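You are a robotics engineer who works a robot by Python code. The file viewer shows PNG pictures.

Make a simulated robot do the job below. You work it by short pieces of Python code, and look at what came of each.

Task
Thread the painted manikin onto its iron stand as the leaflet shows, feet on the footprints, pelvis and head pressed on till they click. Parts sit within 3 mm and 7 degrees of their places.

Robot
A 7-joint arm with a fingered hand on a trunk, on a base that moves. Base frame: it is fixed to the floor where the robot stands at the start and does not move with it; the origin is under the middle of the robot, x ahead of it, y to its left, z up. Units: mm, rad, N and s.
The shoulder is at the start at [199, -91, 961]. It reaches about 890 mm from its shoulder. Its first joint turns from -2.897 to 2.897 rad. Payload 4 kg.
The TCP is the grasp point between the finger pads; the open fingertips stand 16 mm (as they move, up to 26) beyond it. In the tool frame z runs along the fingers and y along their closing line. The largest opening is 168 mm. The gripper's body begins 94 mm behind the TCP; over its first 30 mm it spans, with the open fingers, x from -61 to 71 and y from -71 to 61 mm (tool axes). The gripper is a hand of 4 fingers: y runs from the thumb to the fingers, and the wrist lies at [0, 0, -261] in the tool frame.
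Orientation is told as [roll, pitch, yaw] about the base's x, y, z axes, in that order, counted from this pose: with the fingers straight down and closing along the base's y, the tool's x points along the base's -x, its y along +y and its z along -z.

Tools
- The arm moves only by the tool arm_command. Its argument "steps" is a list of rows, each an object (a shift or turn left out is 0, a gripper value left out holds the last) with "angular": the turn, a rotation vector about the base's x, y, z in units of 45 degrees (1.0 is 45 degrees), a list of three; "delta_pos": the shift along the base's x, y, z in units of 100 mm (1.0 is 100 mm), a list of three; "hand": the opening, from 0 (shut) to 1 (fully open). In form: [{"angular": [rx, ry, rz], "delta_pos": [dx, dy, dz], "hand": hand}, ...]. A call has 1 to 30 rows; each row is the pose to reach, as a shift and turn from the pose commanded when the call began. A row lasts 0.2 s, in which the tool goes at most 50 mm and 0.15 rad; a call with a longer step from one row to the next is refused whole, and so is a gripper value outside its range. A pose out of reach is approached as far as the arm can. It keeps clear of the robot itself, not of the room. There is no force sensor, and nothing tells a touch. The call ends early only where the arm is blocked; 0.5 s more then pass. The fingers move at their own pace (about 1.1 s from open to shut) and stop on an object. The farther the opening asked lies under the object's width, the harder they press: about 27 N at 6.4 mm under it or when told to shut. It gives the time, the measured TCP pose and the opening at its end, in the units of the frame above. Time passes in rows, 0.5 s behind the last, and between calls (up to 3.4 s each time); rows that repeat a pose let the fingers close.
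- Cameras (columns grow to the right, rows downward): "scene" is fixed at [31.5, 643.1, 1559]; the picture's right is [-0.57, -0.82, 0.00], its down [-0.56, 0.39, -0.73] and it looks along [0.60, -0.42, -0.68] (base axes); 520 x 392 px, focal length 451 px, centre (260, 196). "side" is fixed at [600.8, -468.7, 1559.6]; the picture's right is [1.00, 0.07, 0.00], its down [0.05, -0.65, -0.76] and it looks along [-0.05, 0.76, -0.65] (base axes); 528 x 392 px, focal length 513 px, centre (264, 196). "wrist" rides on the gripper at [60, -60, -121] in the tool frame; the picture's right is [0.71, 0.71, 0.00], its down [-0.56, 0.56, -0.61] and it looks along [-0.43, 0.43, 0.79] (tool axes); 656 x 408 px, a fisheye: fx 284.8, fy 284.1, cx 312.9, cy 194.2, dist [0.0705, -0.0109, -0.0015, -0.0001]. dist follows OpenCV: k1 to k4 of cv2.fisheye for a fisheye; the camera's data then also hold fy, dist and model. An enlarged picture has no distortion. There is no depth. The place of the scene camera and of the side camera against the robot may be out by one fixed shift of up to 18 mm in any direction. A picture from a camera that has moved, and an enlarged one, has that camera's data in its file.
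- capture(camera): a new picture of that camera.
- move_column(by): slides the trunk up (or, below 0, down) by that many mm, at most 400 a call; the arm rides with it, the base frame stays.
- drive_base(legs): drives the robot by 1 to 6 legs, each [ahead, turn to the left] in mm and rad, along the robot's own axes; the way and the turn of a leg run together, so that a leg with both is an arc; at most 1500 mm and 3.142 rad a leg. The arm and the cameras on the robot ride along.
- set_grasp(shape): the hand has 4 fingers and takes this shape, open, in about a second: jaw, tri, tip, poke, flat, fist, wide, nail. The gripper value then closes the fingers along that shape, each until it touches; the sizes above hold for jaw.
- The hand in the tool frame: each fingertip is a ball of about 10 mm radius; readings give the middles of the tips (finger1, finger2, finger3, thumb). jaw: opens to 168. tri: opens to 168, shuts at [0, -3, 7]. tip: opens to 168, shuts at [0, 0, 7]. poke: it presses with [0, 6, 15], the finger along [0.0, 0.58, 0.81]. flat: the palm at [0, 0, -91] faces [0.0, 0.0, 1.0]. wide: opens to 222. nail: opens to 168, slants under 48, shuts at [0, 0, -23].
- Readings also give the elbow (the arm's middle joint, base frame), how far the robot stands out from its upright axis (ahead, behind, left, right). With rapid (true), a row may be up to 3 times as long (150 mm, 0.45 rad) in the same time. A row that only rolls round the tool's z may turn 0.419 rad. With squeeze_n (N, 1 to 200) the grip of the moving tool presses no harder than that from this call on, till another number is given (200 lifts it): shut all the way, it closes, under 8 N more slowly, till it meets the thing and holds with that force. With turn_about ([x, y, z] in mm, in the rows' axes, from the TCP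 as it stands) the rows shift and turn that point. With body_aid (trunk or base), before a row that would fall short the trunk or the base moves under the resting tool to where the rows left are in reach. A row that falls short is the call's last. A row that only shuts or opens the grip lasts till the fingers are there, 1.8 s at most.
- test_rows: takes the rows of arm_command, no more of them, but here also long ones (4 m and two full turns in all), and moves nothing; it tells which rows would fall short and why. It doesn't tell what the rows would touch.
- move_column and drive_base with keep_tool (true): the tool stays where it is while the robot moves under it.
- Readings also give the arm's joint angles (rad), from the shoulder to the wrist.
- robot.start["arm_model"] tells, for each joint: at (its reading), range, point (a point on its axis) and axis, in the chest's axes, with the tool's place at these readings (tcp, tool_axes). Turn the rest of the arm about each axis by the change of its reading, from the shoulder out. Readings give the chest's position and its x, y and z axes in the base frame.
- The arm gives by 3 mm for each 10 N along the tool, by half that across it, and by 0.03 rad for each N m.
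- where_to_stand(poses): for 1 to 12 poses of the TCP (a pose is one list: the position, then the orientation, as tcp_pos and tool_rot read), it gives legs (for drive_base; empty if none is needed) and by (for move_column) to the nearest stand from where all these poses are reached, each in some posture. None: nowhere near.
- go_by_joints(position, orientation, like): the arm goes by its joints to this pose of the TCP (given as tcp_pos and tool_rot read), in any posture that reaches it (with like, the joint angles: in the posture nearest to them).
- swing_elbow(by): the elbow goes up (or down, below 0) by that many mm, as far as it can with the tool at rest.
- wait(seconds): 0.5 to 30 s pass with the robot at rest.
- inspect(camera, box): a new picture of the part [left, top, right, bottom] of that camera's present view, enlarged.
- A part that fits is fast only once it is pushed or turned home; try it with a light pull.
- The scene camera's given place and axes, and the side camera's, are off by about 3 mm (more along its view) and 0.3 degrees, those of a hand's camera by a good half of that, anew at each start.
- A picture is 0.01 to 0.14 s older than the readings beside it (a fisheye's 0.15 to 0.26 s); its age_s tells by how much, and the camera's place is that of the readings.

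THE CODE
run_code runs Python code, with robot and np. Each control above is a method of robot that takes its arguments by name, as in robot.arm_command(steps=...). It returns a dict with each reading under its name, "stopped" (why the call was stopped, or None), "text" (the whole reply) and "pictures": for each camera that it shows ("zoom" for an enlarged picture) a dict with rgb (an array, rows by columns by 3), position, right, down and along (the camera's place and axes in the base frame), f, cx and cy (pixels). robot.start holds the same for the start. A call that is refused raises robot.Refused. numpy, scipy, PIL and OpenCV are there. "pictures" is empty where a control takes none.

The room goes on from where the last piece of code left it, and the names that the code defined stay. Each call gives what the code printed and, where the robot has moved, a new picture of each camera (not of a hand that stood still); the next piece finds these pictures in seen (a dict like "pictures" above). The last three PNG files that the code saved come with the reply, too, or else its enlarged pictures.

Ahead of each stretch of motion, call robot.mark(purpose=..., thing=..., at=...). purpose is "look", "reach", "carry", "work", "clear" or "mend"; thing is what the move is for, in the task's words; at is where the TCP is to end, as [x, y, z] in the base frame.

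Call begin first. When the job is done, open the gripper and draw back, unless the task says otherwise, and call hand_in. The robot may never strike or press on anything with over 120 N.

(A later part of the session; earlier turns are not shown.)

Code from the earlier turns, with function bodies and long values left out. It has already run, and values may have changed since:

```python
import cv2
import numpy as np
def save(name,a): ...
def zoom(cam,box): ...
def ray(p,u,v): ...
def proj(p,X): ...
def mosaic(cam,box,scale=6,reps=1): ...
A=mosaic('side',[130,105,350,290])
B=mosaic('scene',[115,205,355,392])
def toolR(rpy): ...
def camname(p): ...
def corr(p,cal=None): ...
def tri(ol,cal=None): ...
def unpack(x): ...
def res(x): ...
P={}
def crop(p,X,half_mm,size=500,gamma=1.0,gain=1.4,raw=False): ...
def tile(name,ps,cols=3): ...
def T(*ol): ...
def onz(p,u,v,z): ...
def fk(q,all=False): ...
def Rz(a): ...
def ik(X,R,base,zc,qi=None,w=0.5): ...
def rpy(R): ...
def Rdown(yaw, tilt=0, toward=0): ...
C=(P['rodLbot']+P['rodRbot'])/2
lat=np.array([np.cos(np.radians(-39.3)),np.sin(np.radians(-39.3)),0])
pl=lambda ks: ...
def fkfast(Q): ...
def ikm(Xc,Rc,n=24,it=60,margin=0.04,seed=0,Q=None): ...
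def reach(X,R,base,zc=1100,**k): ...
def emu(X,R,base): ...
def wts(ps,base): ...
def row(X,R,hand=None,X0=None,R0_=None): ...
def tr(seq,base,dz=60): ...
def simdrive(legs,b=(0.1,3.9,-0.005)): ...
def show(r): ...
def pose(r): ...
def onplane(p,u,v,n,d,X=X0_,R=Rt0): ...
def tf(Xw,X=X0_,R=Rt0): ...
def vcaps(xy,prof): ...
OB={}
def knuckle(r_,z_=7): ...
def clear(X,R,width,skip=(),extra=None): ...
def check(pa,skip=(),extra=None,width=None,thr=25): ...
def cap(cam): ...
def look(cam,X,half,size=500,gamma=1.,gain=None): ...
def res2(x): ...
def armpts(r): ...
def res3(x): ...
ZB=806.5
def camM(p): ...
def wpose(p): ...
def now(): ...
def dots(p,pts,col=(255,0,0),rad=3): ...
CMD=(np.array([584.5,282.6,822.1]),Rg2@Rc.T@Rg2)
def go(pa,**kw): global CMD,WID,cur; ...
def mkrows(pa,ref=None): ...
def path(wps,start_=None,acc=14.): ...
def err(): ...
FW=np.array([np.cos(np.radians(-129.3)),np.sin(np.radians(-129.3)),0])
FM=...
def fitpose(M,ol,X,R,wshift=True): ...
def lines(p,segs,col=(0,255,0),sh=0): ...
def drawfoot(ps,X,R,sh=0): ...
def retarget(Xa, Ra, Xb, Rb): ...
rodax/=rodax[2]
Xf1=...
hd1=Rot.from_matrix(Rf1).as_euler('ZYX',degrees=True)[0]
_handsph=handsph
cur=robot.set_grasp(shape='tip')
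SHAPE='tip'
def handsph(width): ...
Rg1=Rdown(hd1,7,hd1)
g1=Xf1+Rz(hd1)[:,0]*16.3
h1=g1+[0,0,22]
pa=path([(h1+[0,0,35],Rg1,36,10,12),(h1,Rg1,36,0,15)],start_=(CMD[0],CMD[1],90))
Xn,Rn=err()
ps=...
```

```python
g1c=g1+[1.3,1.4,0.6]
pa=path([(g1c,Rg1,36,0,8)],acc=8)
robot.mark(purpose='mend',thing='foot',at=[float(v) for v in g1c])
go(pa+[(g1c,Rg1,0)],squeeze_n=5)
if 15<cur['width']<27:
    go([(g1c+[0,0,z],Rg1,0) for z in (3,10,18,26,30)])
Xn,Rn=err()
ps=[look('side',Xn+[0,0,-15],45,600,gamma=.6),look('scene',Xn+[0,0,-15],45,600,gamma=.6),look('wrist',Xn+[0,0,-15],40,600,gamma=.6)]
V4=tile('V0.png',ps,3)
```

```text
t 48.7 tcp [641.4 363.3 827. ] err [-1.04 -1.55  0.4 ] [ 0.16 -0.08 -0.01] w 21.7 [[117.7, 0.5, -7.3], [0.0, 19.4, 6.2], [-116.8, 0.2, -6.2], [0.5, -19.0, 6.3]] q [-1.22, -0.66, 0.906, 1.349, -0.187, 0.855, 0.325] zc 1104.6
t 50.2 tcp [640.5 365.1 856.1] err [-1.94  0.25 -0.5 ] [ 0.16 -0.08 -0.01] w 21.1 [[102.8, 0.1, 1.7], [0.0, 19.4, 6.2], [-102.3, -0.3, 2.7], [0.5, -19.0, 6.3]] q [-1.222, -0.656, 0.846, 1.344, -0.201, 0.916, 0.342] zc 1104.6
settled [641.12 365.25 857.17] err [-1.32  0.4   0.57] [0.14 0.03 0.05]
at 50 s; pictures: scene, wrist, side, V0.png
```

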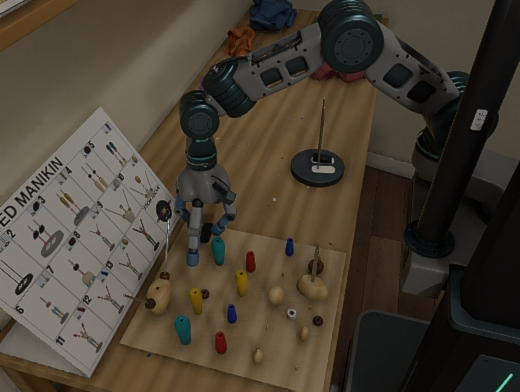

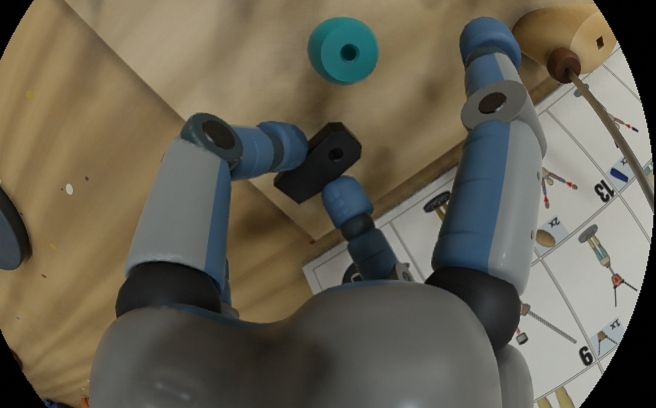

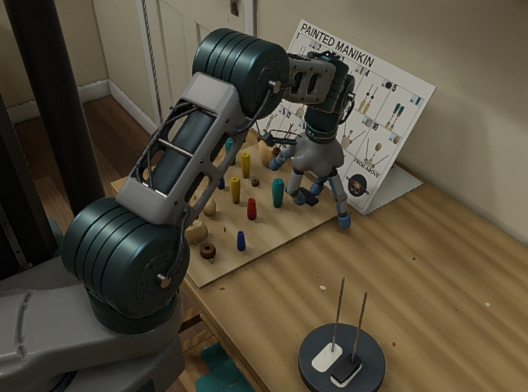

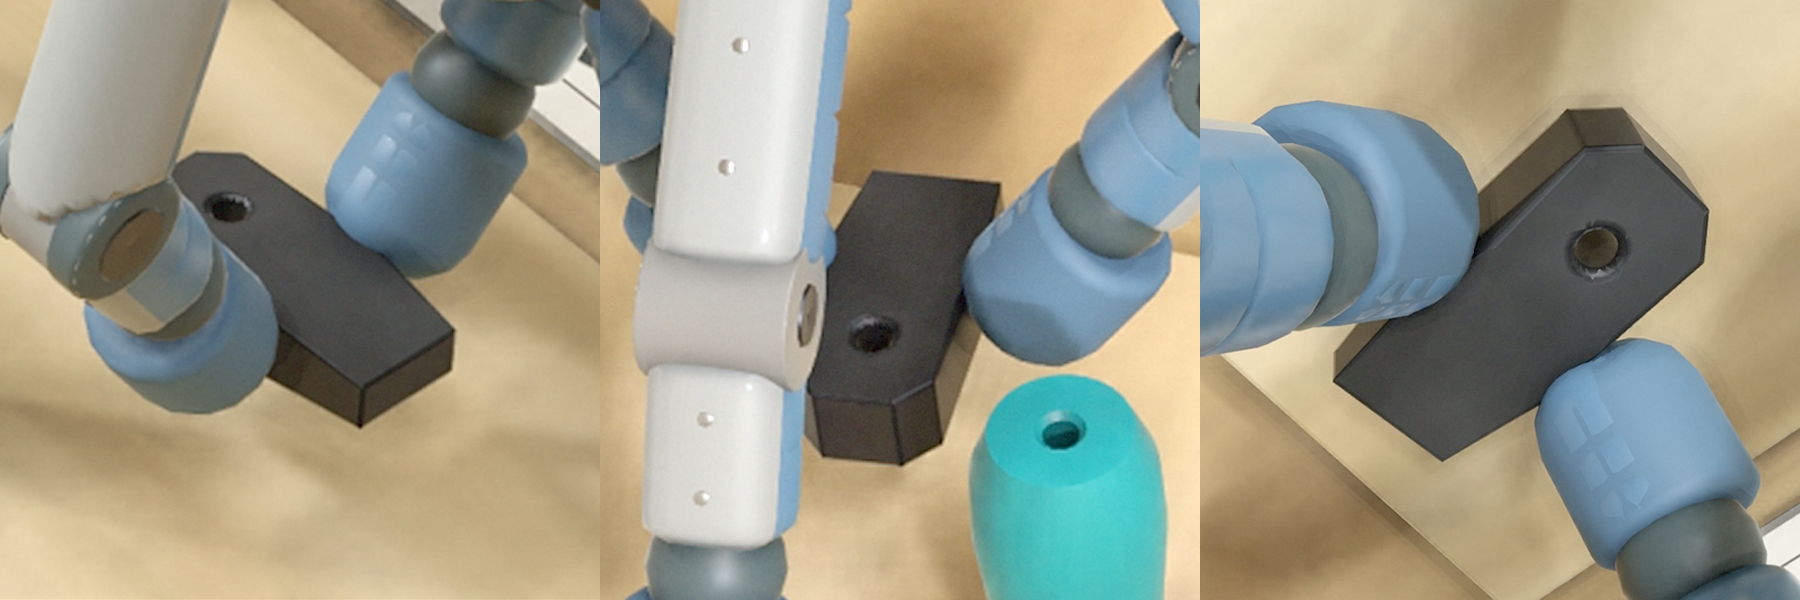

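```python
Xf,Rf,sh=fitpose(FM,[('hole',V4[0],229,208),('ttR',V4[0],362,386),('ttL',V4[0],454,329),('tbR',V4[0],361,427),('tbL',V4[0],452,368),('hole',V4[1],873,335),('ttL',V4[1],874,171),('ttR',V4[1],1000,183),('hbL',V4[1],823,457),('hbR',V4[1],902,465),('hole',V4[2],1597,250),('ttR',V4[2],1334,382),('ttL',V4[2],1443,460),('hR',V4[2],1643,147),('hL',V4[2],1708,209)],Xf1+[0,0,30],Rz(hd1))
Xh=Xn+sh*0
Rfoot_in=Rn.T@Rf;Xfoot_in=Rn.T@(Xf+Rf@[0,0,-14.6]-(Xn+sh));print(Xfoot_in)
Rp=Rz(-129.3)@Rfoot_in.T;h=P['rodLtop']+[0,0,7]-Rp@Xfoot_in;print(np.degrees(rpy(Rp)))
pa=path([(CMD[0]+[0,-5,60],None,0,30,30),([665,250,1065],Rdown(-75,6,-75),0,90,42),(h+[0,0,30],Rp,0,28,42),(h,Rp,0,0,15)],acc=11)
print({k:round(v,1) for k,v in clear(h-[0,0,100],Rp,21).items() if v<25})
if check(pa,width=21):
    robot.mark(purpose='carry',thing='foot',at=[float(v) for v in h-[0,0,100]])
    go(pa);Xn,Rn=err()
    Xe=P['rodLtop']+[0,0,21.6]
    ps=[look('side',Xe+FW*10,40,600,gamma=.6),look('scene',Xe+FW*10,40,600,gamma=.6),look('wrist',Xe+FW*10,35,600,gamma=.6)]
    V4=tile('V0.png',ps,3)
    drawfoot(ps,Xe,Rz(-129.3));V5=tile('V.png',ps,3)
```

```text
fit [629.74 375.42 851.47] ypr [-43.59  -0.41  -0.  ] wshift [ 0.08 -0.75 -0.6 ] res [0.4  0.17 0.33 0.52 0.56 0.25 0.43 0.25 0.21 0.35 0.15 0.2  0.1  0.26 0.18]
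[13.16 -0.11 21.5 ]
[   0.08    7.53 -129.61]
{'rodL': np.float64(12.3), 'rodR': np.float64(4.7)}
20 rows; clearances {'rodR': (np.float64(16.0), 19), 'chest': (np.float64(18.0), 5), 'rodL': (np.float64(19.9), 19)}
every row is in reach
t 54.6 tcp [ 675.5   -0.6 1028. ] err [ 0.88 -0.78  0.35] [-0.01  0.03  0.18] w 19.4 [[102.1, 0.2, 3.0], [0.4, 18.0, 6.2], [-102.3, -0.3, 2.7], [-0.5, -19.6, 7.1]] q [-0.717, -0.609, -0.201, 2.187, -0.112, 1.035, 1.22] zc 1104.6
settled [ 674.25    0.58 1028.79] err [-0.37  0.4   1.15] [0.03 0.11 0.28]
at 55 s; pictures: scene, wrist, side, V0.png, V.png
```

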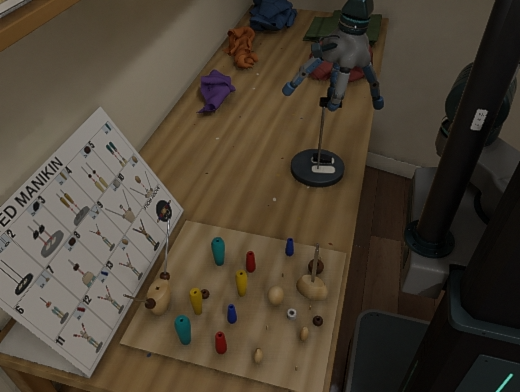

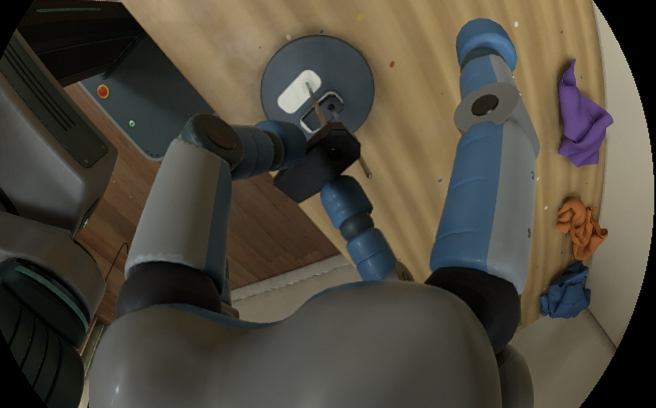

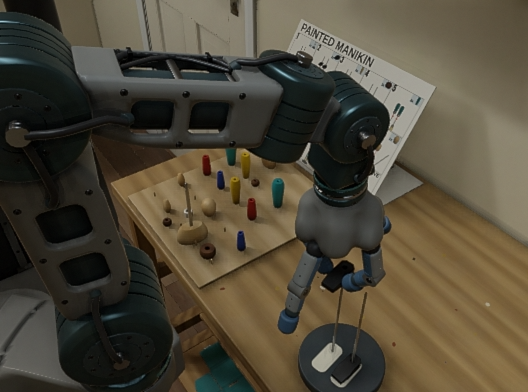

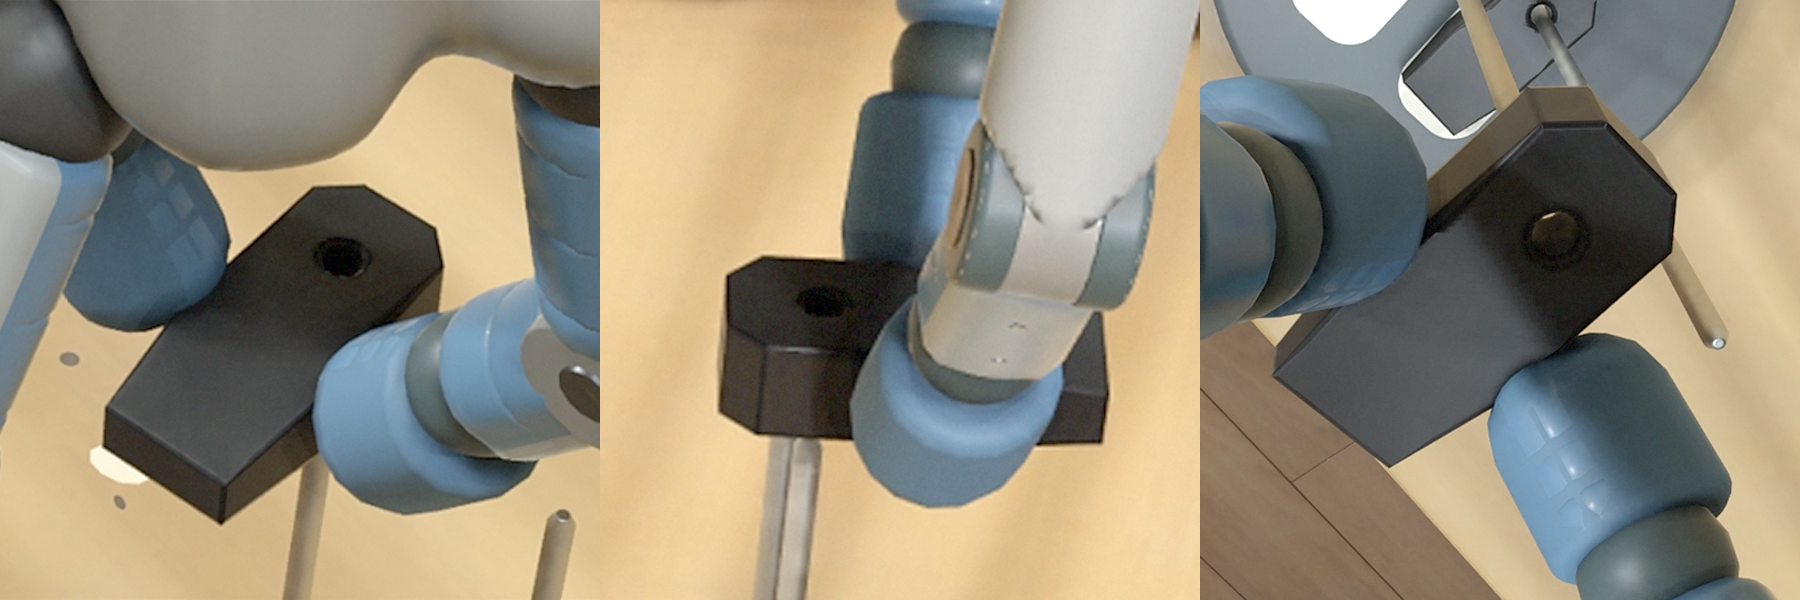

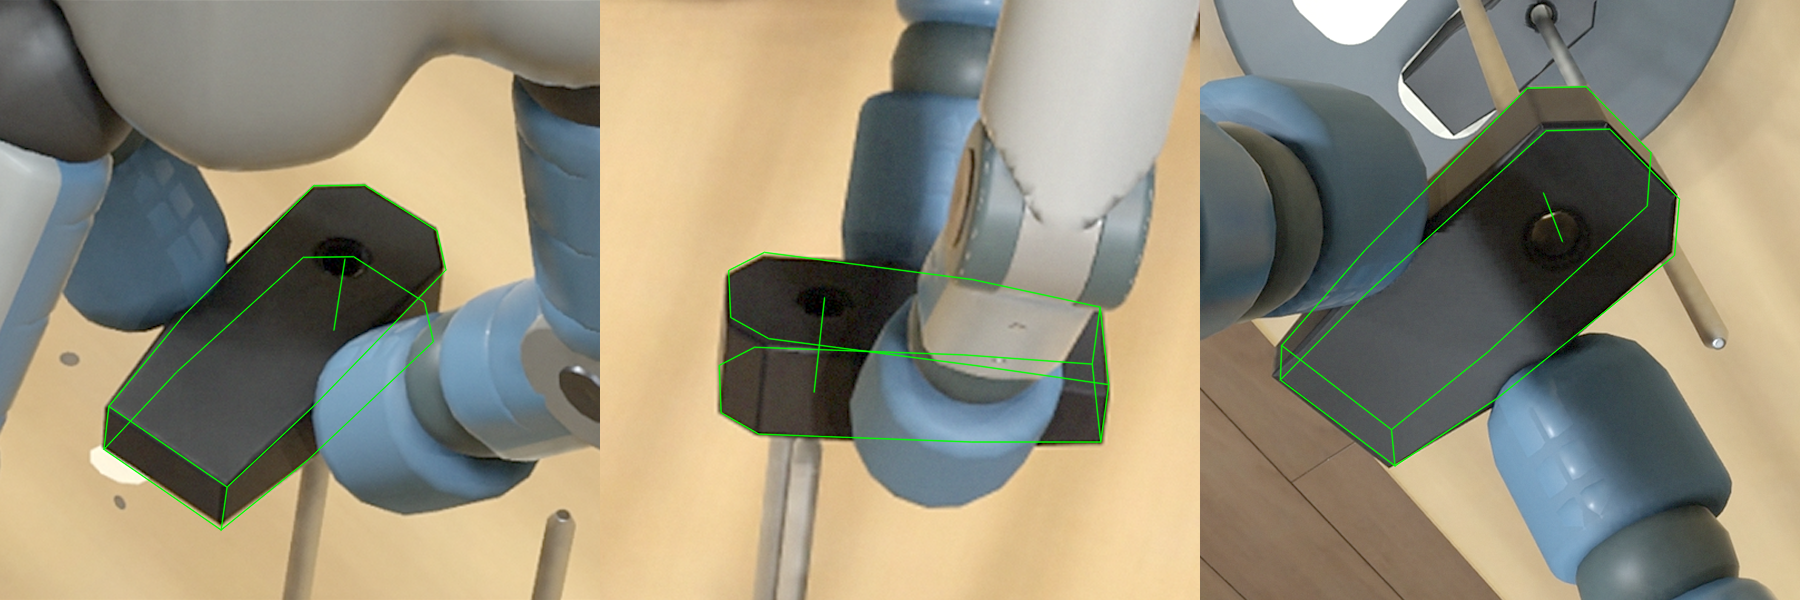

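```python
X1=CMD[0]+[0.2,-0.2,0]
pa=path([(X1-[0,0,4],None,0,1,5),(X1-[0,0,14],None,0,0,4),(X1-rodax*32,None,0,0,8)],acc=6)
go(pa);Xn,Rn=err()
Xe=P['rodLtop']+[0,0,21.6-32]
ps=[look('side',Xe+FW*10+lat*10,45,600,gamma=.6),look('scene',Xe+FW*10,40,600,gamma=.6),look('wrist',Xe+FW*10,45,600,gamma=.6)]
drawfoot(ps,Xe,Rz(-129.3));V5=tile('V.png',ps,3)
```

```text
t 56.3 tcp [675.9  -0.9 995.5] err [ 0.91 -0.76 -0.15] [-0.01  0.03  0.18] w 18.4 [[102.9, -0.4, 1.7], [0.0, 19.3, 7.2], [-102.3, -0.3, 2.7], [-0.5, -19.6, 7.1]] q [-0.716, -0.616, -0.157, 2.262, -0.093, 0.916, 1.203] zc 1104.6
settled [676.04  -0.3  996.78] err [ 1.05 -0.16  1.13] [0.05 0.07 0.21]
at 56 s; pictures: scene, wrist, side, V.png
```

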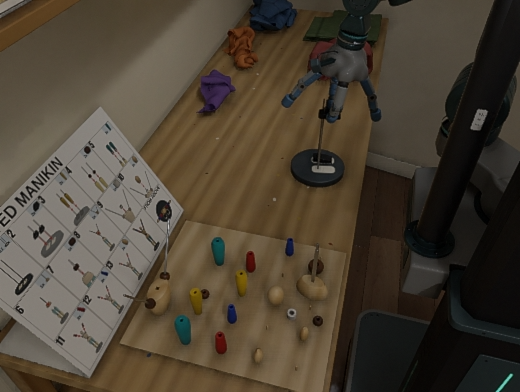

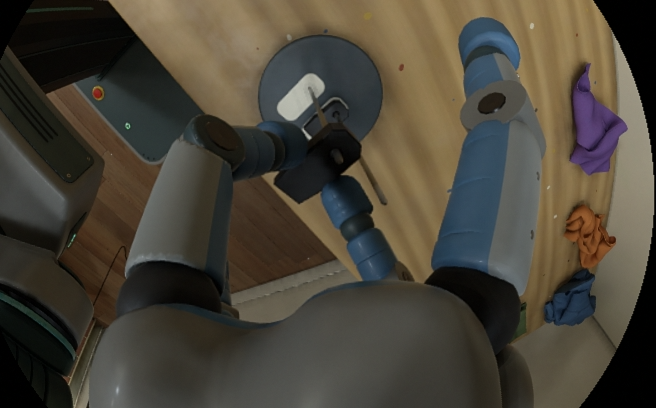

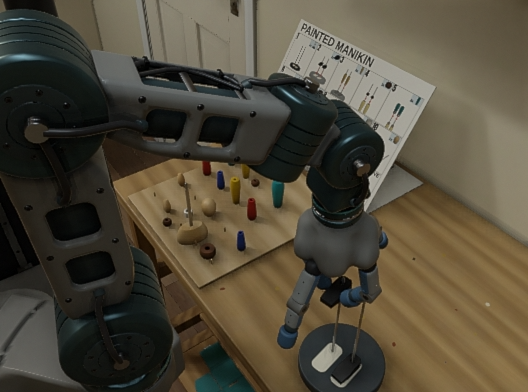

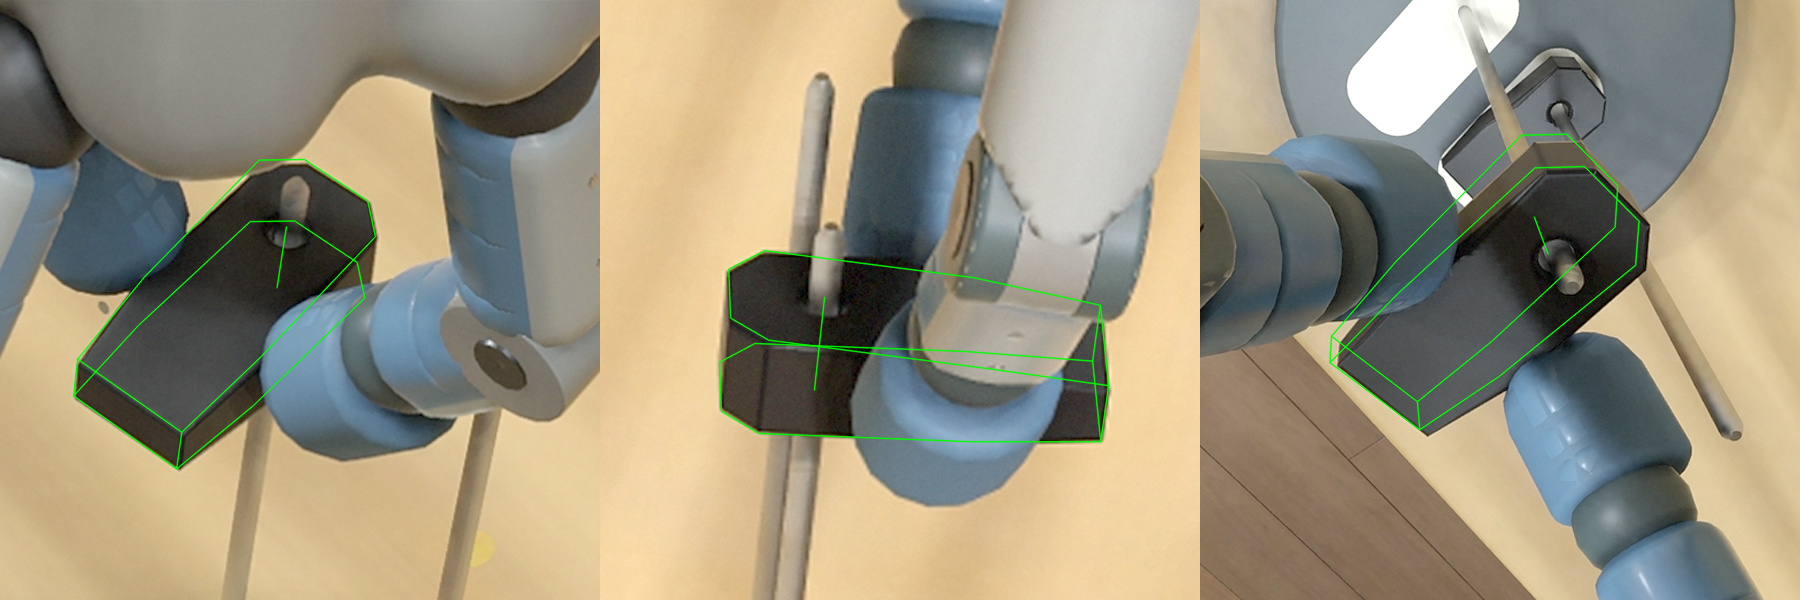

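```python
X2=CMD[0]-rodax*(CMD[0][2]-920)+[-0.3,0.2,0]
pa=path([(X2,None,0,0,22)],acc=10)
check(pa,width=21)
go(pa)
robot.mark(purpose='clear',thing='foot',at=[float(v) for v in X2+[0,0,120]])
go([(CMD[0],CMD[1],36)])
ps=[look('side',C+FW*10,55,600,gamma=.6),look('scene',C+FW*10,55,600,gamma=.6),look('wrist',C+FW*10,55,600,gamma=.6)]
V4=tile('V0.png',ps,3)
drawfoot(ps,P['rodRbot']+[0,0,14.6],Rz(-129.3));drawfoot(ps,P['rodLbot']+[0,0,14.6],Rz(-129.3));V5=tile('V.png',ps,3)
```

```text
6 rows; clearances {'rodR': (np.float64(4.6), 3), 'rodL': (np.float64(10.2), 5)}
every row is in reach
t 58.0 tcp [674.    1.4 920. ] err [-1.1   1.63  0.  ] [-0.01  0.03  0.18] w 18.2 [[102.9, -0.4, 1.7], [0.0, 19.3, 7.2], [-102.3, -0.3, 2.7], [-0.3, -19.2, 6.8]] q [-0.723, -0.614, 0.01, 2.391, -0.068, 0.62, 1.175] zc 1104.6
t 59.3 tcp [673.9   1.1 920. ] err [-1.2   1.33  0.  ] [-0.01  0.03  0.18] w 35.4 [[121.6, 0.0, -10.6], [0.4, 27.8, 7.0], [-120.9, -0.8, -10.7], [0.9, -28.5, 7.5]] q [-0.723, -0.614, 0.009, 2.393, -0.068, 0.62, 1.175] zc 1104.6
at 59 s; pictures: scene, wrist, side, V0.png, V.png
```

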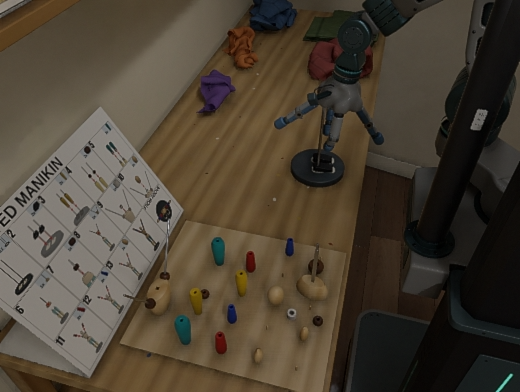

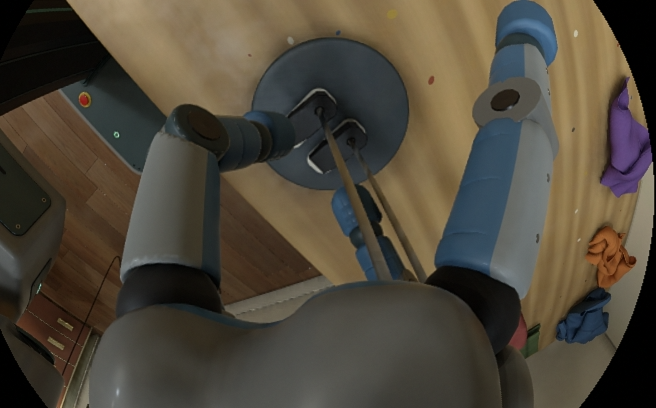

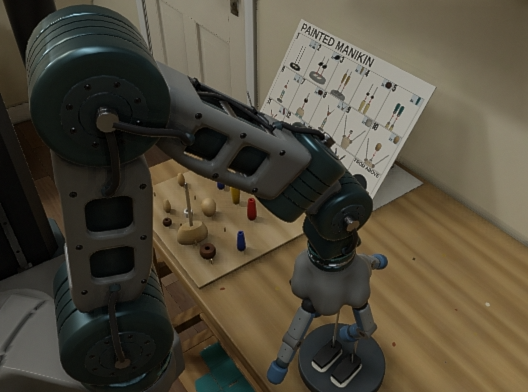

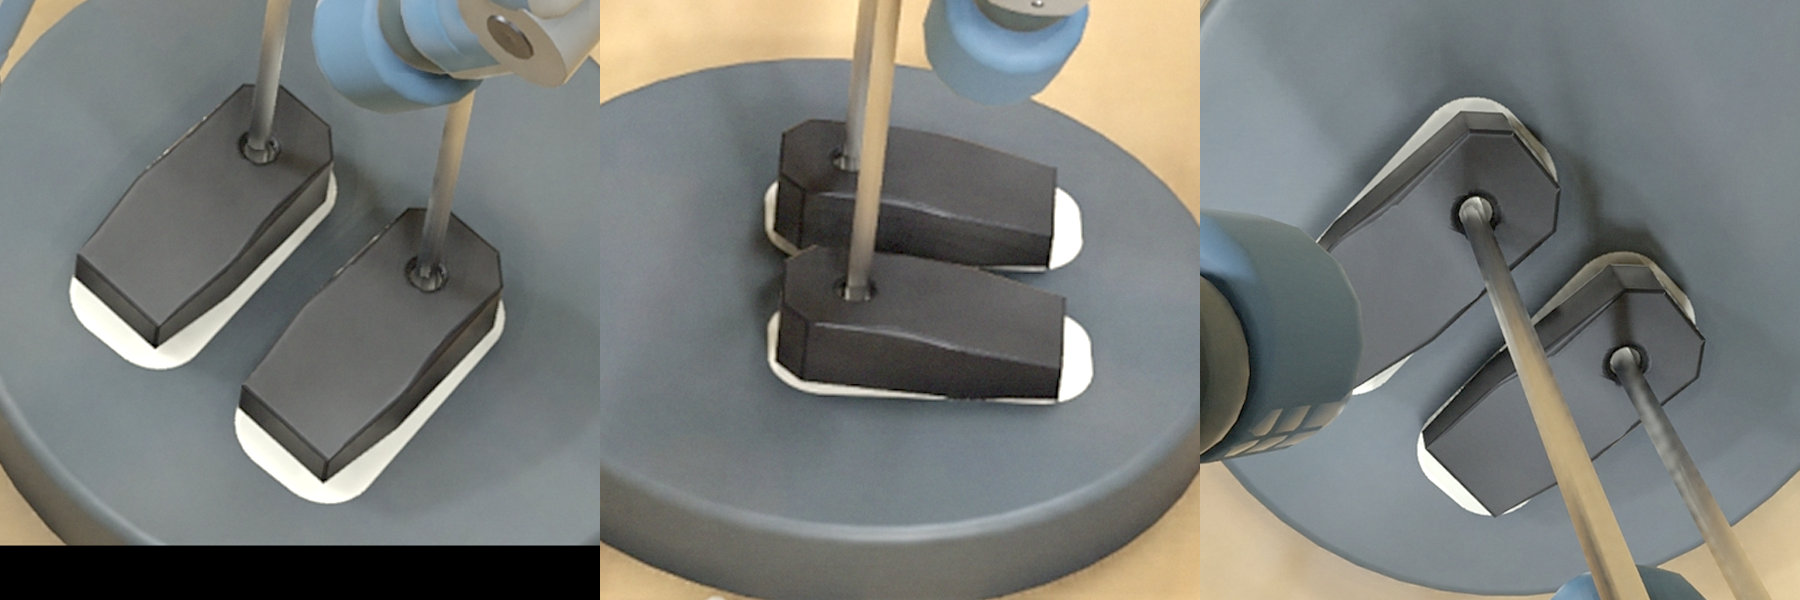

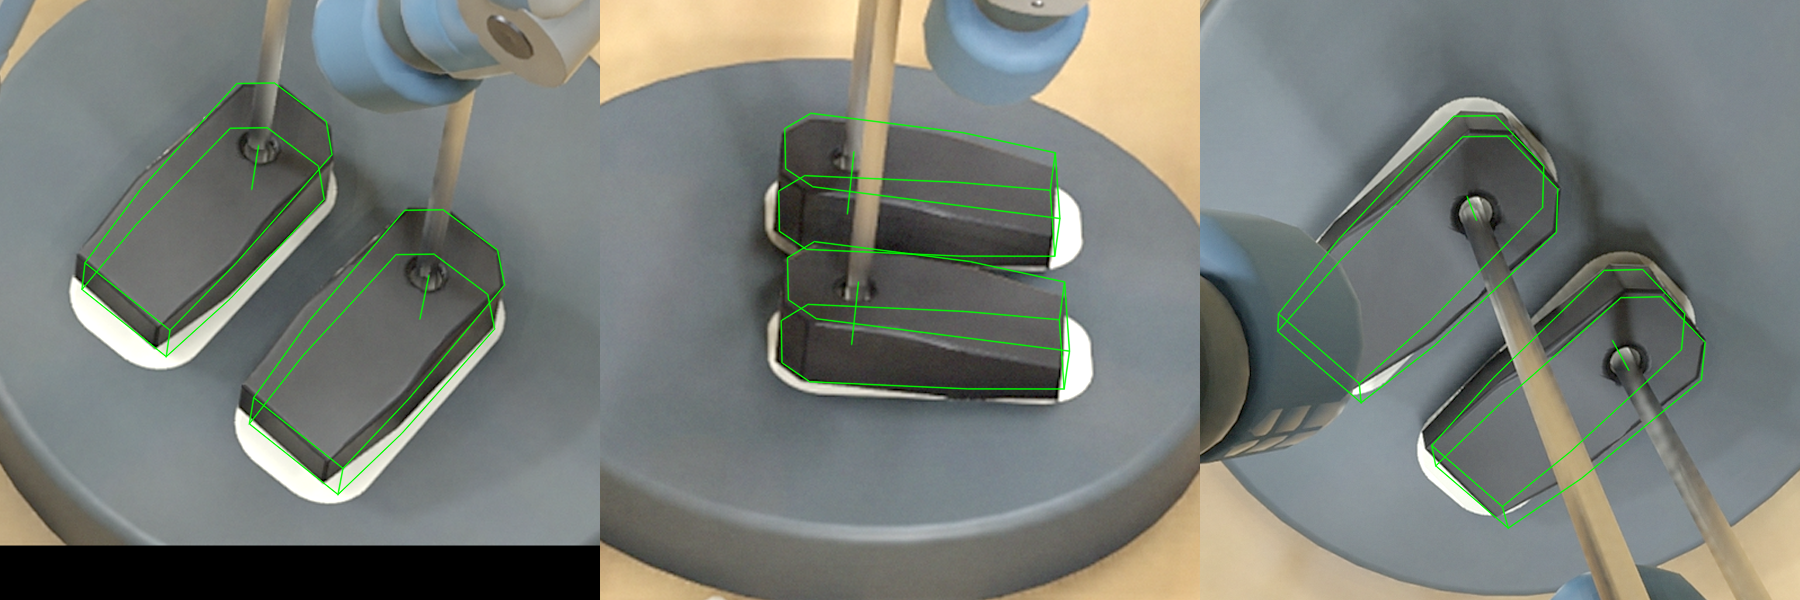

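```python
from scipy.ndimage import map_coordinates,gaussian_filter
from scipy.optimize import minimize
PROF={'yel':[(0,6.3),(4,7.3),(45,10.4),(56,10.7),(66.5,8.8)],'teal':[(0,8),(4,9),(46,13.4),(58,13.6),(70.8,10.2)],'red':[(0,7.5),(6,9.3),(14,9.8),(48,7.3),(53,6.7)],'blue':[(0,6.3),(5,7.9),(12,8.3),(42,6.1),(46.7,5.5)],
'knee':[(0,6),(3,8.5),(7,9.5),(11,8.5),(14,6)],'waist':[(0,12),(4,14.5),(9.2,15.5),(14.4,14.5),(18.5,12)],'neck':[(0,8),(1,8.5),(12.6,8.5),(13.6,8)],
'hand':[(0,4.5),(5,7),(13,8.5),(22,7.5),(29,5),(33.5,2.3)],'head':[(0,7),(6,11.5),(14,14.5),(23,15.5),(31,13.5),(37,9),(40,3)]}
def sil(p,Bt,ax,prof,step=0.8):
    q=p.get('_c') or corr(p);ax=ax/np.linalg.norm(ax);u_=np.cross(ax,[1,0.1,0]);u_/=np.linalg.norm(u_);v_=np.cross(ax,u_)
    a_=np.linspace(0,2*np.pi,40,endpoint=False);c_=np.cos(a_)[:,None]*u_+np.sin(a_)[:,None]*v_
    uv=proj(q,np.concatenate([Bt+ax*h+c_*r_ for h,r_ in prof]))
    H=cv2.convexHull(uv.astype(np.float32))[:,0].astype(float);sc=p['f']/((Bt-q['position'])@q['along'])
    Hc=np.vstack([H,H[:1]]);d=np.diff(Hc,axis=0);Ls=np.linalg.norm(d,axis=1);cs=np.r_[0,np.cumsum(Ls)]
    s_=np.linspace(0,cs[-1],140,endpoint=False);i=np.searchsorted(cs,s_,'right')-1;pt=Hc[i]+d[i]*((s_-cs[i])/Ls[i])[:,None]
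    n=np.c_[d[i,1],-d[i,0]]/Ls[i,None];n*=np.sign(((pt-pt.mean(0))*n).sum(1))[:,None]
    return pt,n,sc,H
def like(p,kind):
    im=p['rgb'].astype(float)+4;R_,G_,B_=im[...,0],im[...,1],im[...,2];sg=lambda x:1/(1+np.exp(-np.clip(x,-30,30)))
    if kind=='yel': return sg((0.27-B_/R_)/0.03)*sg((G_/R_-0.6)/0.04)
    if kind=='teal': return sg((0.5-R_/G_)/0.05)*sg((1.17-B_/G_)/0.04)
    if kind=='red': return sg((0.40-G_/R_)/0.04)
    if kind=='blue': return sg((0.55-G_/B_)/0.05)
    if kind in('knee','waist'): return sg((0.68-G_/R_)/0.03)
def edge(p,pt,n,sc,d,L):
    f=lambda x:map_coordinates(L,[x[:,1]-.5,x[:,0]-.5],order=1,mode='nearest')
    return sum(f(pt-n*sc*k*d)-f(pt+n*sc*k*d) for k in (.25,.6,1)).mean()/3
def outline(ps,Bt,ax,prof,col=(0,255,0),sh=0):
    for p in ps:
        im=p['rgb'].astype(np.uint8).copy();H=sil(p,Bt-(sh if camname(p)=='wrist' else 0),ax,prof)[3]
        cv2.polylines(im,[np.round(H*8-4).astype(np.int32)],True,col,1,cv2.LINE_AA,3);p['rgb']=im
ez=np.array([0,0,1.])
allp=[]
for kind,names in (('yel',['yel2']),('teal',['teal2']),('red',['red2']),('blue',['blue2']),('knee',['knee2']),('waist',['waist']),('hand',['hand2']),('head',['head']),('neck',['neck'])):
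    Bt=np.r_[P[names[0]][:2],ZB];pr=np.array(PROF[kind],float)
    ps=[crop(A,Bt+ez*pr[-1,0]/2,max(pr[-1,0]*.6,20),300,gain=1.3),crop(B,Bt+ez*pr[-1,0]/2,max(pr[-1,0]*.6,20),300,gain=1.6)]
    if kind in('yel','teal','red','blue','knee','waist'):
        Ls=[like(p,kind) for p in ps]
        for p in ps:p['_c']=corr(p)
        def sc_(x):
            q=pr.copy();q[:,1]+=x;return -sum(edge(p,*sil(p,Bt,ez,q)[:3],1.0,L) for p,L in zip(ps,Ls))+0.01*(x**2).sum()
        s=minimize(sc_,np.zeros(len(pr)),method='Powell',options={'xtol':.02});pr[:,1]+=s.x;PROF[kind]=[tuple(v) for v in pr];print(kind,pr.T,round(s.fun,2))
    outline(ps,Bt,ez,PROF[kind]);allp+=ps
_=tile('V.png',allp,6)
```

```text
yel [[ 0.    4.   45.   56.   66.5 ]
 [ 5.89  7.05 10.81 10.97  9.01]] -1.52
teal [[ 0.    4.   46.   58.   70.8 ]
 [ 6.93  7.47 12.73 13.27 10.32]] -1.31
red [[ 0.    6.   14.   48.   53.  ]
 [ 6.86  9.11  9.81  7.82  6.71]] -1.56
blue [[ 0.    5.   12.   42.   46.7 ]
 [ 5.77  7.13  7.97  6.12  5.61]] -1.2
knee [[ 0.    3.    7.   11.   14.  ]
 [ 5.67  8.62  9.69  9.08  7.38]] -1.25
waist [[ 0.    4.    9.2  14.4  18.5 ]
 [12.73 14.69 16.01 15.4  13.84]] -1.12
at 59 s; pictures: V.png
```

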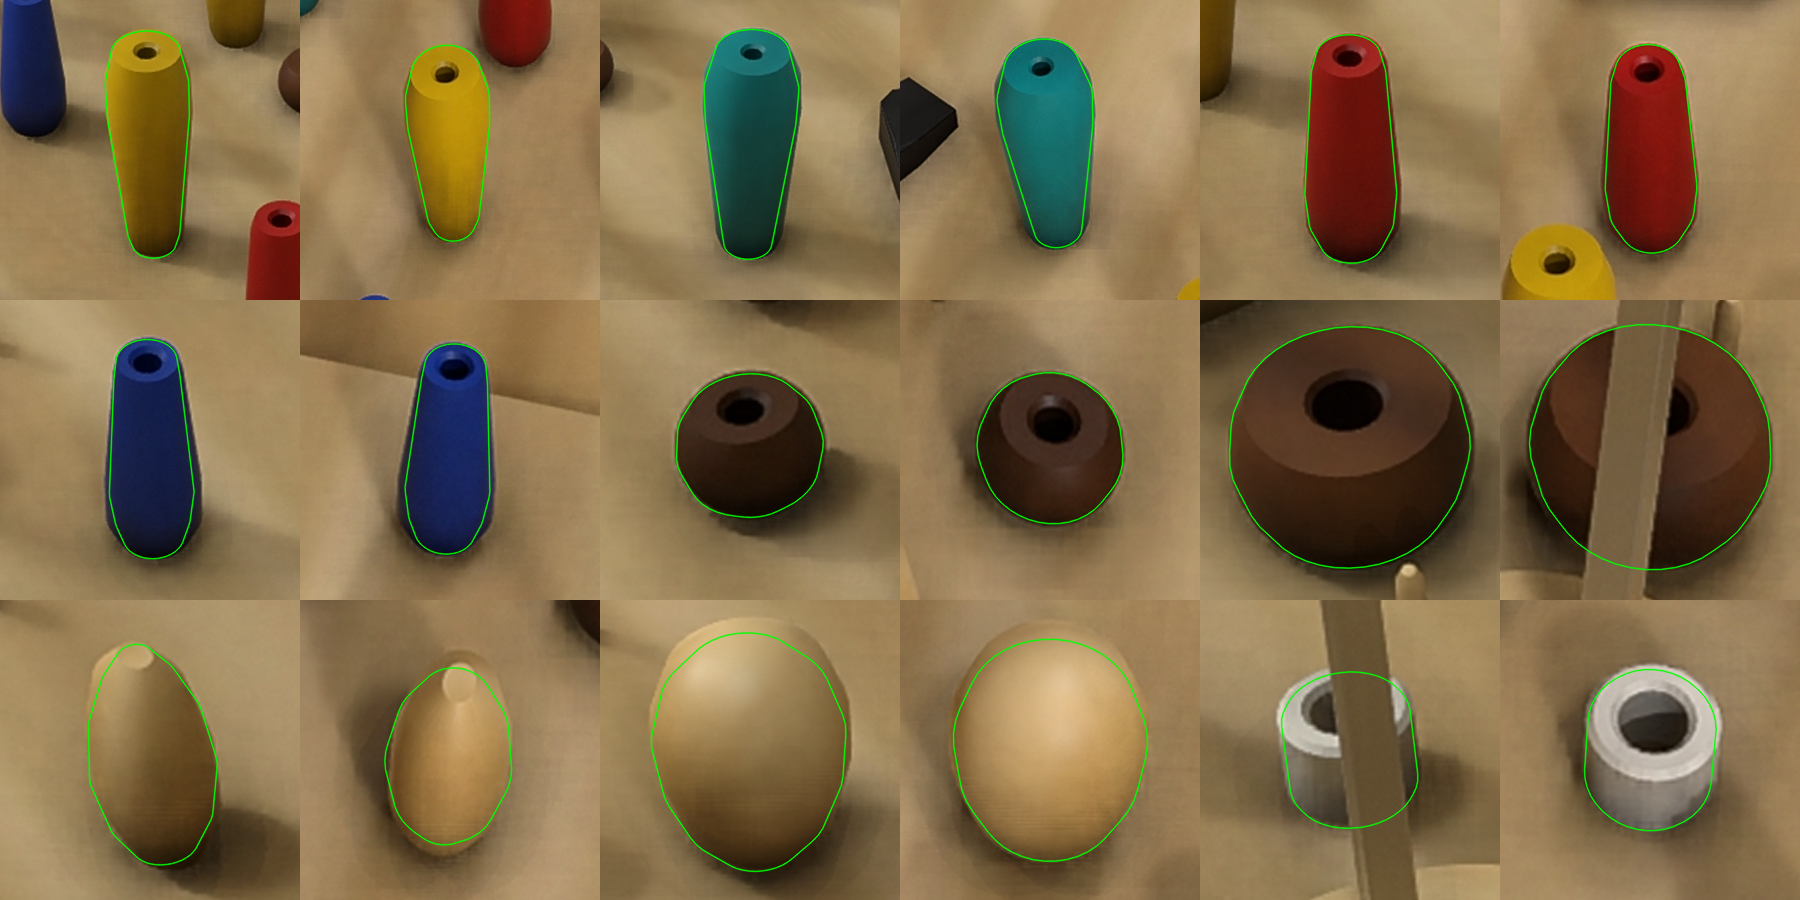

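```python
PROF['teal']=[(0,7.7),(4,8.5),(46,13.1),(58,13.6),(70.8,10.4)];PROF['blue']=[(0,6.1),(5,7.7),(12,8.5),(42,6.4),(46.7,5.7)]
def scan(name,z,w,yaws=range(-40,51,10),tilt=(0,0)):
    for y in yaws:
        m={}
        for dz in (0,15,30,50,80):
            for k,v in clear(np.r_[P[name][:2],z+dz],Rdown(y,*tilt),w,skip=(name,)).items():
                if k!='board': m[k]=min(m.get(k,1e9),v)
        k=min(m,key=m.get);print(y,k,round(m[k],1),end=' | ')
    print()
SHAPE='jaw'
scan('yel2',ZB+62,36);scan('yel1',ZB+62,36)
SHAPE='tip'
pa=path([(CMD[0]+rodax*150,None,36,42,40),([560,270,1050],Rdown(-20),100,0,45)])
check(pa)
```

```text
-40 red2 11.9 | -30 red2 14.8 | -20 red2 19.0 | -10 red2 24.0 | 0 red2 23.7 | 10 red2 18.7 | 20 red2 14.6 | 30 red2 11.8 | 40 red2 10.9 | 50 red2 11.9 | 
-40 teal1 3.0 | -30 teal1 6.7 | -20 teal1 11.3 | -10 chest 16.5 | 0 chest 11.4 | 10 chest 9.3 | 20 teal1 5.9 | 30 teal1 2.5 | 40 teal1 1.4 | 50 teal1 3.0 | 
21 rows; clearances {'rodR': (np.float64(2.0), 0), 'rodL': (np.float64(16.6), 0)}
every row is in reach
at 59 s; pictures: scene, wrist, side
```

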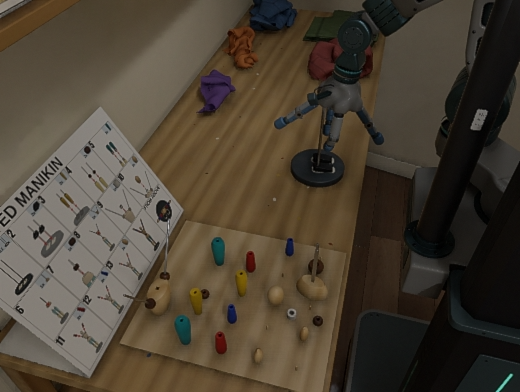

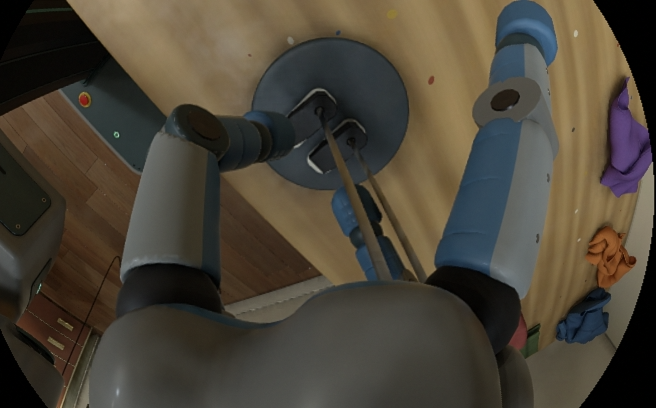

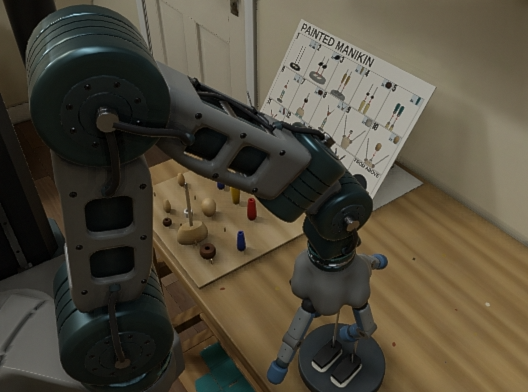

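```python
def at(name,z): return np.r_[P[name][:2],z]
Rg=Rdown(0);g=at('yel2',ZB+61.5)
pa=path([(CMD[0]+rodax*18+FW*4,None,36,6,30),(CMD[0]+rodax*150+FW*4,None,36,42,40),(at('yel2',1010)+[10,-15,0],Rg,80,0,45)])
if check(pa):
    robot.mark(purpose='reach',thing='shin',at=[float(v) for v in g])
    go(pa,squeeze_n=10);cur=robot.set_grasp(shape='jaw');SHAPE='jaw';WID=38.
    pa=path([(at('yel2',960),Rg,38,20,16),(at('yel2',910),Rg,38,0,16)],acc=10)
    if check(pa,width=120): go(pa)
```

```text
25 rows; clearances {'rodR': (np.float64(3.7), 0), 'rodL': (np.float64(15.1), 0)}
every row is in reach
t 64.7 tcp [ 493.1  361.4 1010.1] err [-1.81 -1.08  0.1 ] [0.11 0.17 0.11] w 76.9 [[125.0, 0.1, -12.7], [0.2, 49.6, 6.8], [-124.0, -0.5, -11.5], [-0.5, -49.0, 6.5]] q [-1.353, -0.895, 0.375, 1.543, -0.01, 1.223, -0.206] zc 1104.6
8 rows; clearances {'teal2': (np.float64(17.0), 7), 'yel1': (np.float64(23.2), 7)}
every row is in reach
t 67.7 tcp [484.5 377.3 910.4] err [-0.41 -0.18  0.4 ] [ 0.06  0.23 -0.11] w 40.2 [[32.1, -0.1, 7.2], [0.2, 30.4, 7.3], [-31.0, -0.6, 7.2], [-0.7, -29.9, 6.8]] q [-1.347, -0.929, 0.56, 1.627, -0.007, 0.953, -0.18] zc 1104.6
at 68 s; pictures: scene, wrist, side
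```

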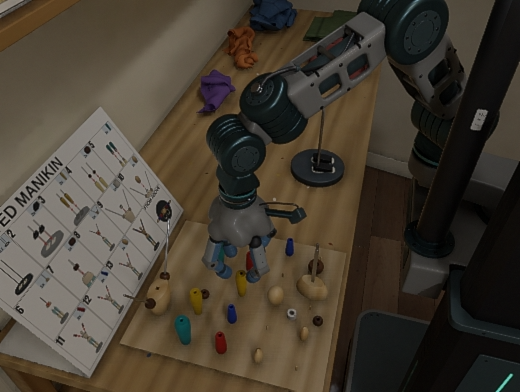

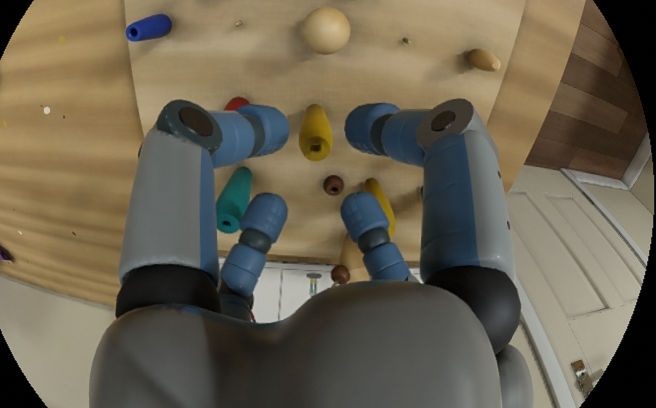

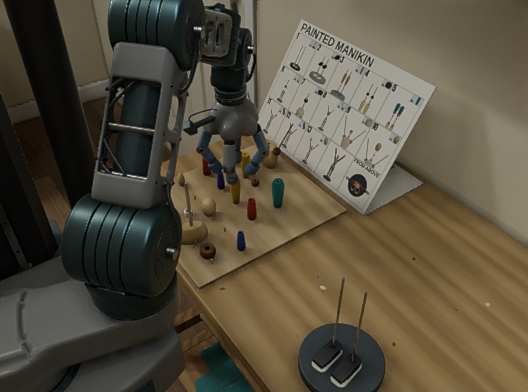

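```python
def locate(kind,Bt,ax=ez,cams=('side','scene','wrist'),draw=True,extra=()):
    pr=PROF[kind];Hh=pr[-1][0];ax=ax/np.linalg.norm(ax);hf=max(Hh*.62,24)
    ps=[look(c,Bt+ax*Hh*.4,hf,450) for c in cams];Ls=[gaussian_filter(like(p,kind),1) for p in ps]
    for p in ps:p['_c']=corr(p)
    u_=np.cross(ax,[0,1.,0]);u_/=np.linalg.norm(u_);v_=np.cross(ax,u_)
    def un(x): a_=ax*Hh+u_*x[3]+v_*x[4];return Bt+x[:3],a_/np.linalg.norm(a_)
    def sc(x,d):
        b_,a_=un(x);s=0
        for c,p,L in zip(cams,ps,Ls): s-=edge(p,*sil(p,b_-(x[5:8] if c=='wrist' else 0),a_,pr)[:3],d,L)
        return s+0.004*(x[5:8]**2).sum()+(0.004 if Hh<25 else 0.0003)*(x[3:5]**2).sum()
    x=np.zeros(8)
    for d in (5,2.5,1.2): x=minimize(sc,x,args=(d,),method='BFGS',options={'eps':0.03*d,'maxiter':25}).x
    b_,a_=un(x)
    print('bottom',b_,'axis tilt',np.degrees(np.cross(ax,a_)),'wshift',x[5:8],'score',[round(edge(p,*sil(p,b_-(x[5:8] if c=='wrist' else 0),a_,pr)[:3],1.2,L),2) for c,p,L in zip(cams,ps,Ls)])
    if draw:
        outline(ps,b_,a_,pr,sh=x[5:8])
        for p in ps:
            dots(p,[b_-(x[5:8] if camname(p)=='wrist' else 0)],(0,255,0))
            if len(extra): dots(p,np.array(extra)-(x[5:8] if camname(p)=='wrist' else 0),(255,0,255))
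        global V4;V4=tile('V.png',ps,3)
    return b_,a_
Rs=Rdown(5.3)
def pick(g,Rg,w,sq,wlo,whi,fromz=None):
    pa=path([(g,Rg,w,0,16)],acc=9)
    go(pa+[(g,Rg,0)],squeeze_n=sq)
    return wlo<cur['width']<whi
def carry(g,Rg,h,Rp,ztop,w,skip,Hh=60,rad=11,lift=16):
    mid=np.array([(g[0]+h[0])/2,(g[1]+h[1])/2,max(ztop,h[2]+25)])
    pa=path([(g+[0,0,lift],Rg,0,0,9),(np.r_[g[:2],g[2]+ (mid[2]-g[2])*.8],Rg,0,90,45),(np.r_[h[:2],h[2]+32],Rp,0,30,45),(h,Rp,0,0,18)])
    ex=np.array([[0,0,z,rad] for z in np.linspace(0,Hh-rad,6)])
    return pa,check(pa,skip=skip,width=w,extra=ex)
if pick(g,Rg,38,10,17,27):
    del OB['yel2'];h=P['rodRtop']+[0,0,6+61.5]
    pa,ok=carry(g,Rg,h,Rs,1080,22,())
    if ok:
        robot.mark(purpose='carry',thing='shin',at=[float(v) for v in h-[0,0,150]])
        go(pa);b_,a_=locate('yel',CMD[0]-[0,0,61.5],extra=[P['rodRtop']]);print(b_-P['rodRtop'])
```

```text
t 70.2 tcp [482.5 377.3 867.3] err [-2.41 -0.18 -0.7 ] [ 0.06  0.23 -0.11] w 18.5 [[16.8, -0.2, 7.3], [0.9, 21.0, 6.2], [-22.3, -0.6, 6.6], [0.3, -18.1, 6.9]] q [-1.347, -0.935, 0.651, 1.646, -0.005, 0.843, -0.176] zc 1104.6
19 rows; clearances {'rodR': (np.float64(7.1), 18), 'board': (np.float64(8.3), 0)}
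every row is in reach
t 74.5 tcp [ 714.4  -12.2 1068.7] err [ 0.05 -0.71  0.29] [ 0.22  0.13 -0.32] w 16.5 [[16.8, -0.1, 6.2], [0.7, 19.5, 7.3], [-19.6, -0.2, 7.3], [0.4, -16.9, 7.5]] q [-0.574, -0.789, 0.049, 1.768, -0.016, 1.325, -1.175] zc 1104.6
bottom [ 713.63  -12.1  1009.28] axis tilt [-0.8   1.73  0.  ] wshift [-0.52 -1.12 -0.84] score [np.float64(0.42), np.float64(0.42), np.float64(0.46)]
[-0.72 -0.61  8.37]
at 74 s; pictures: scene, wrist, side, V.png
```

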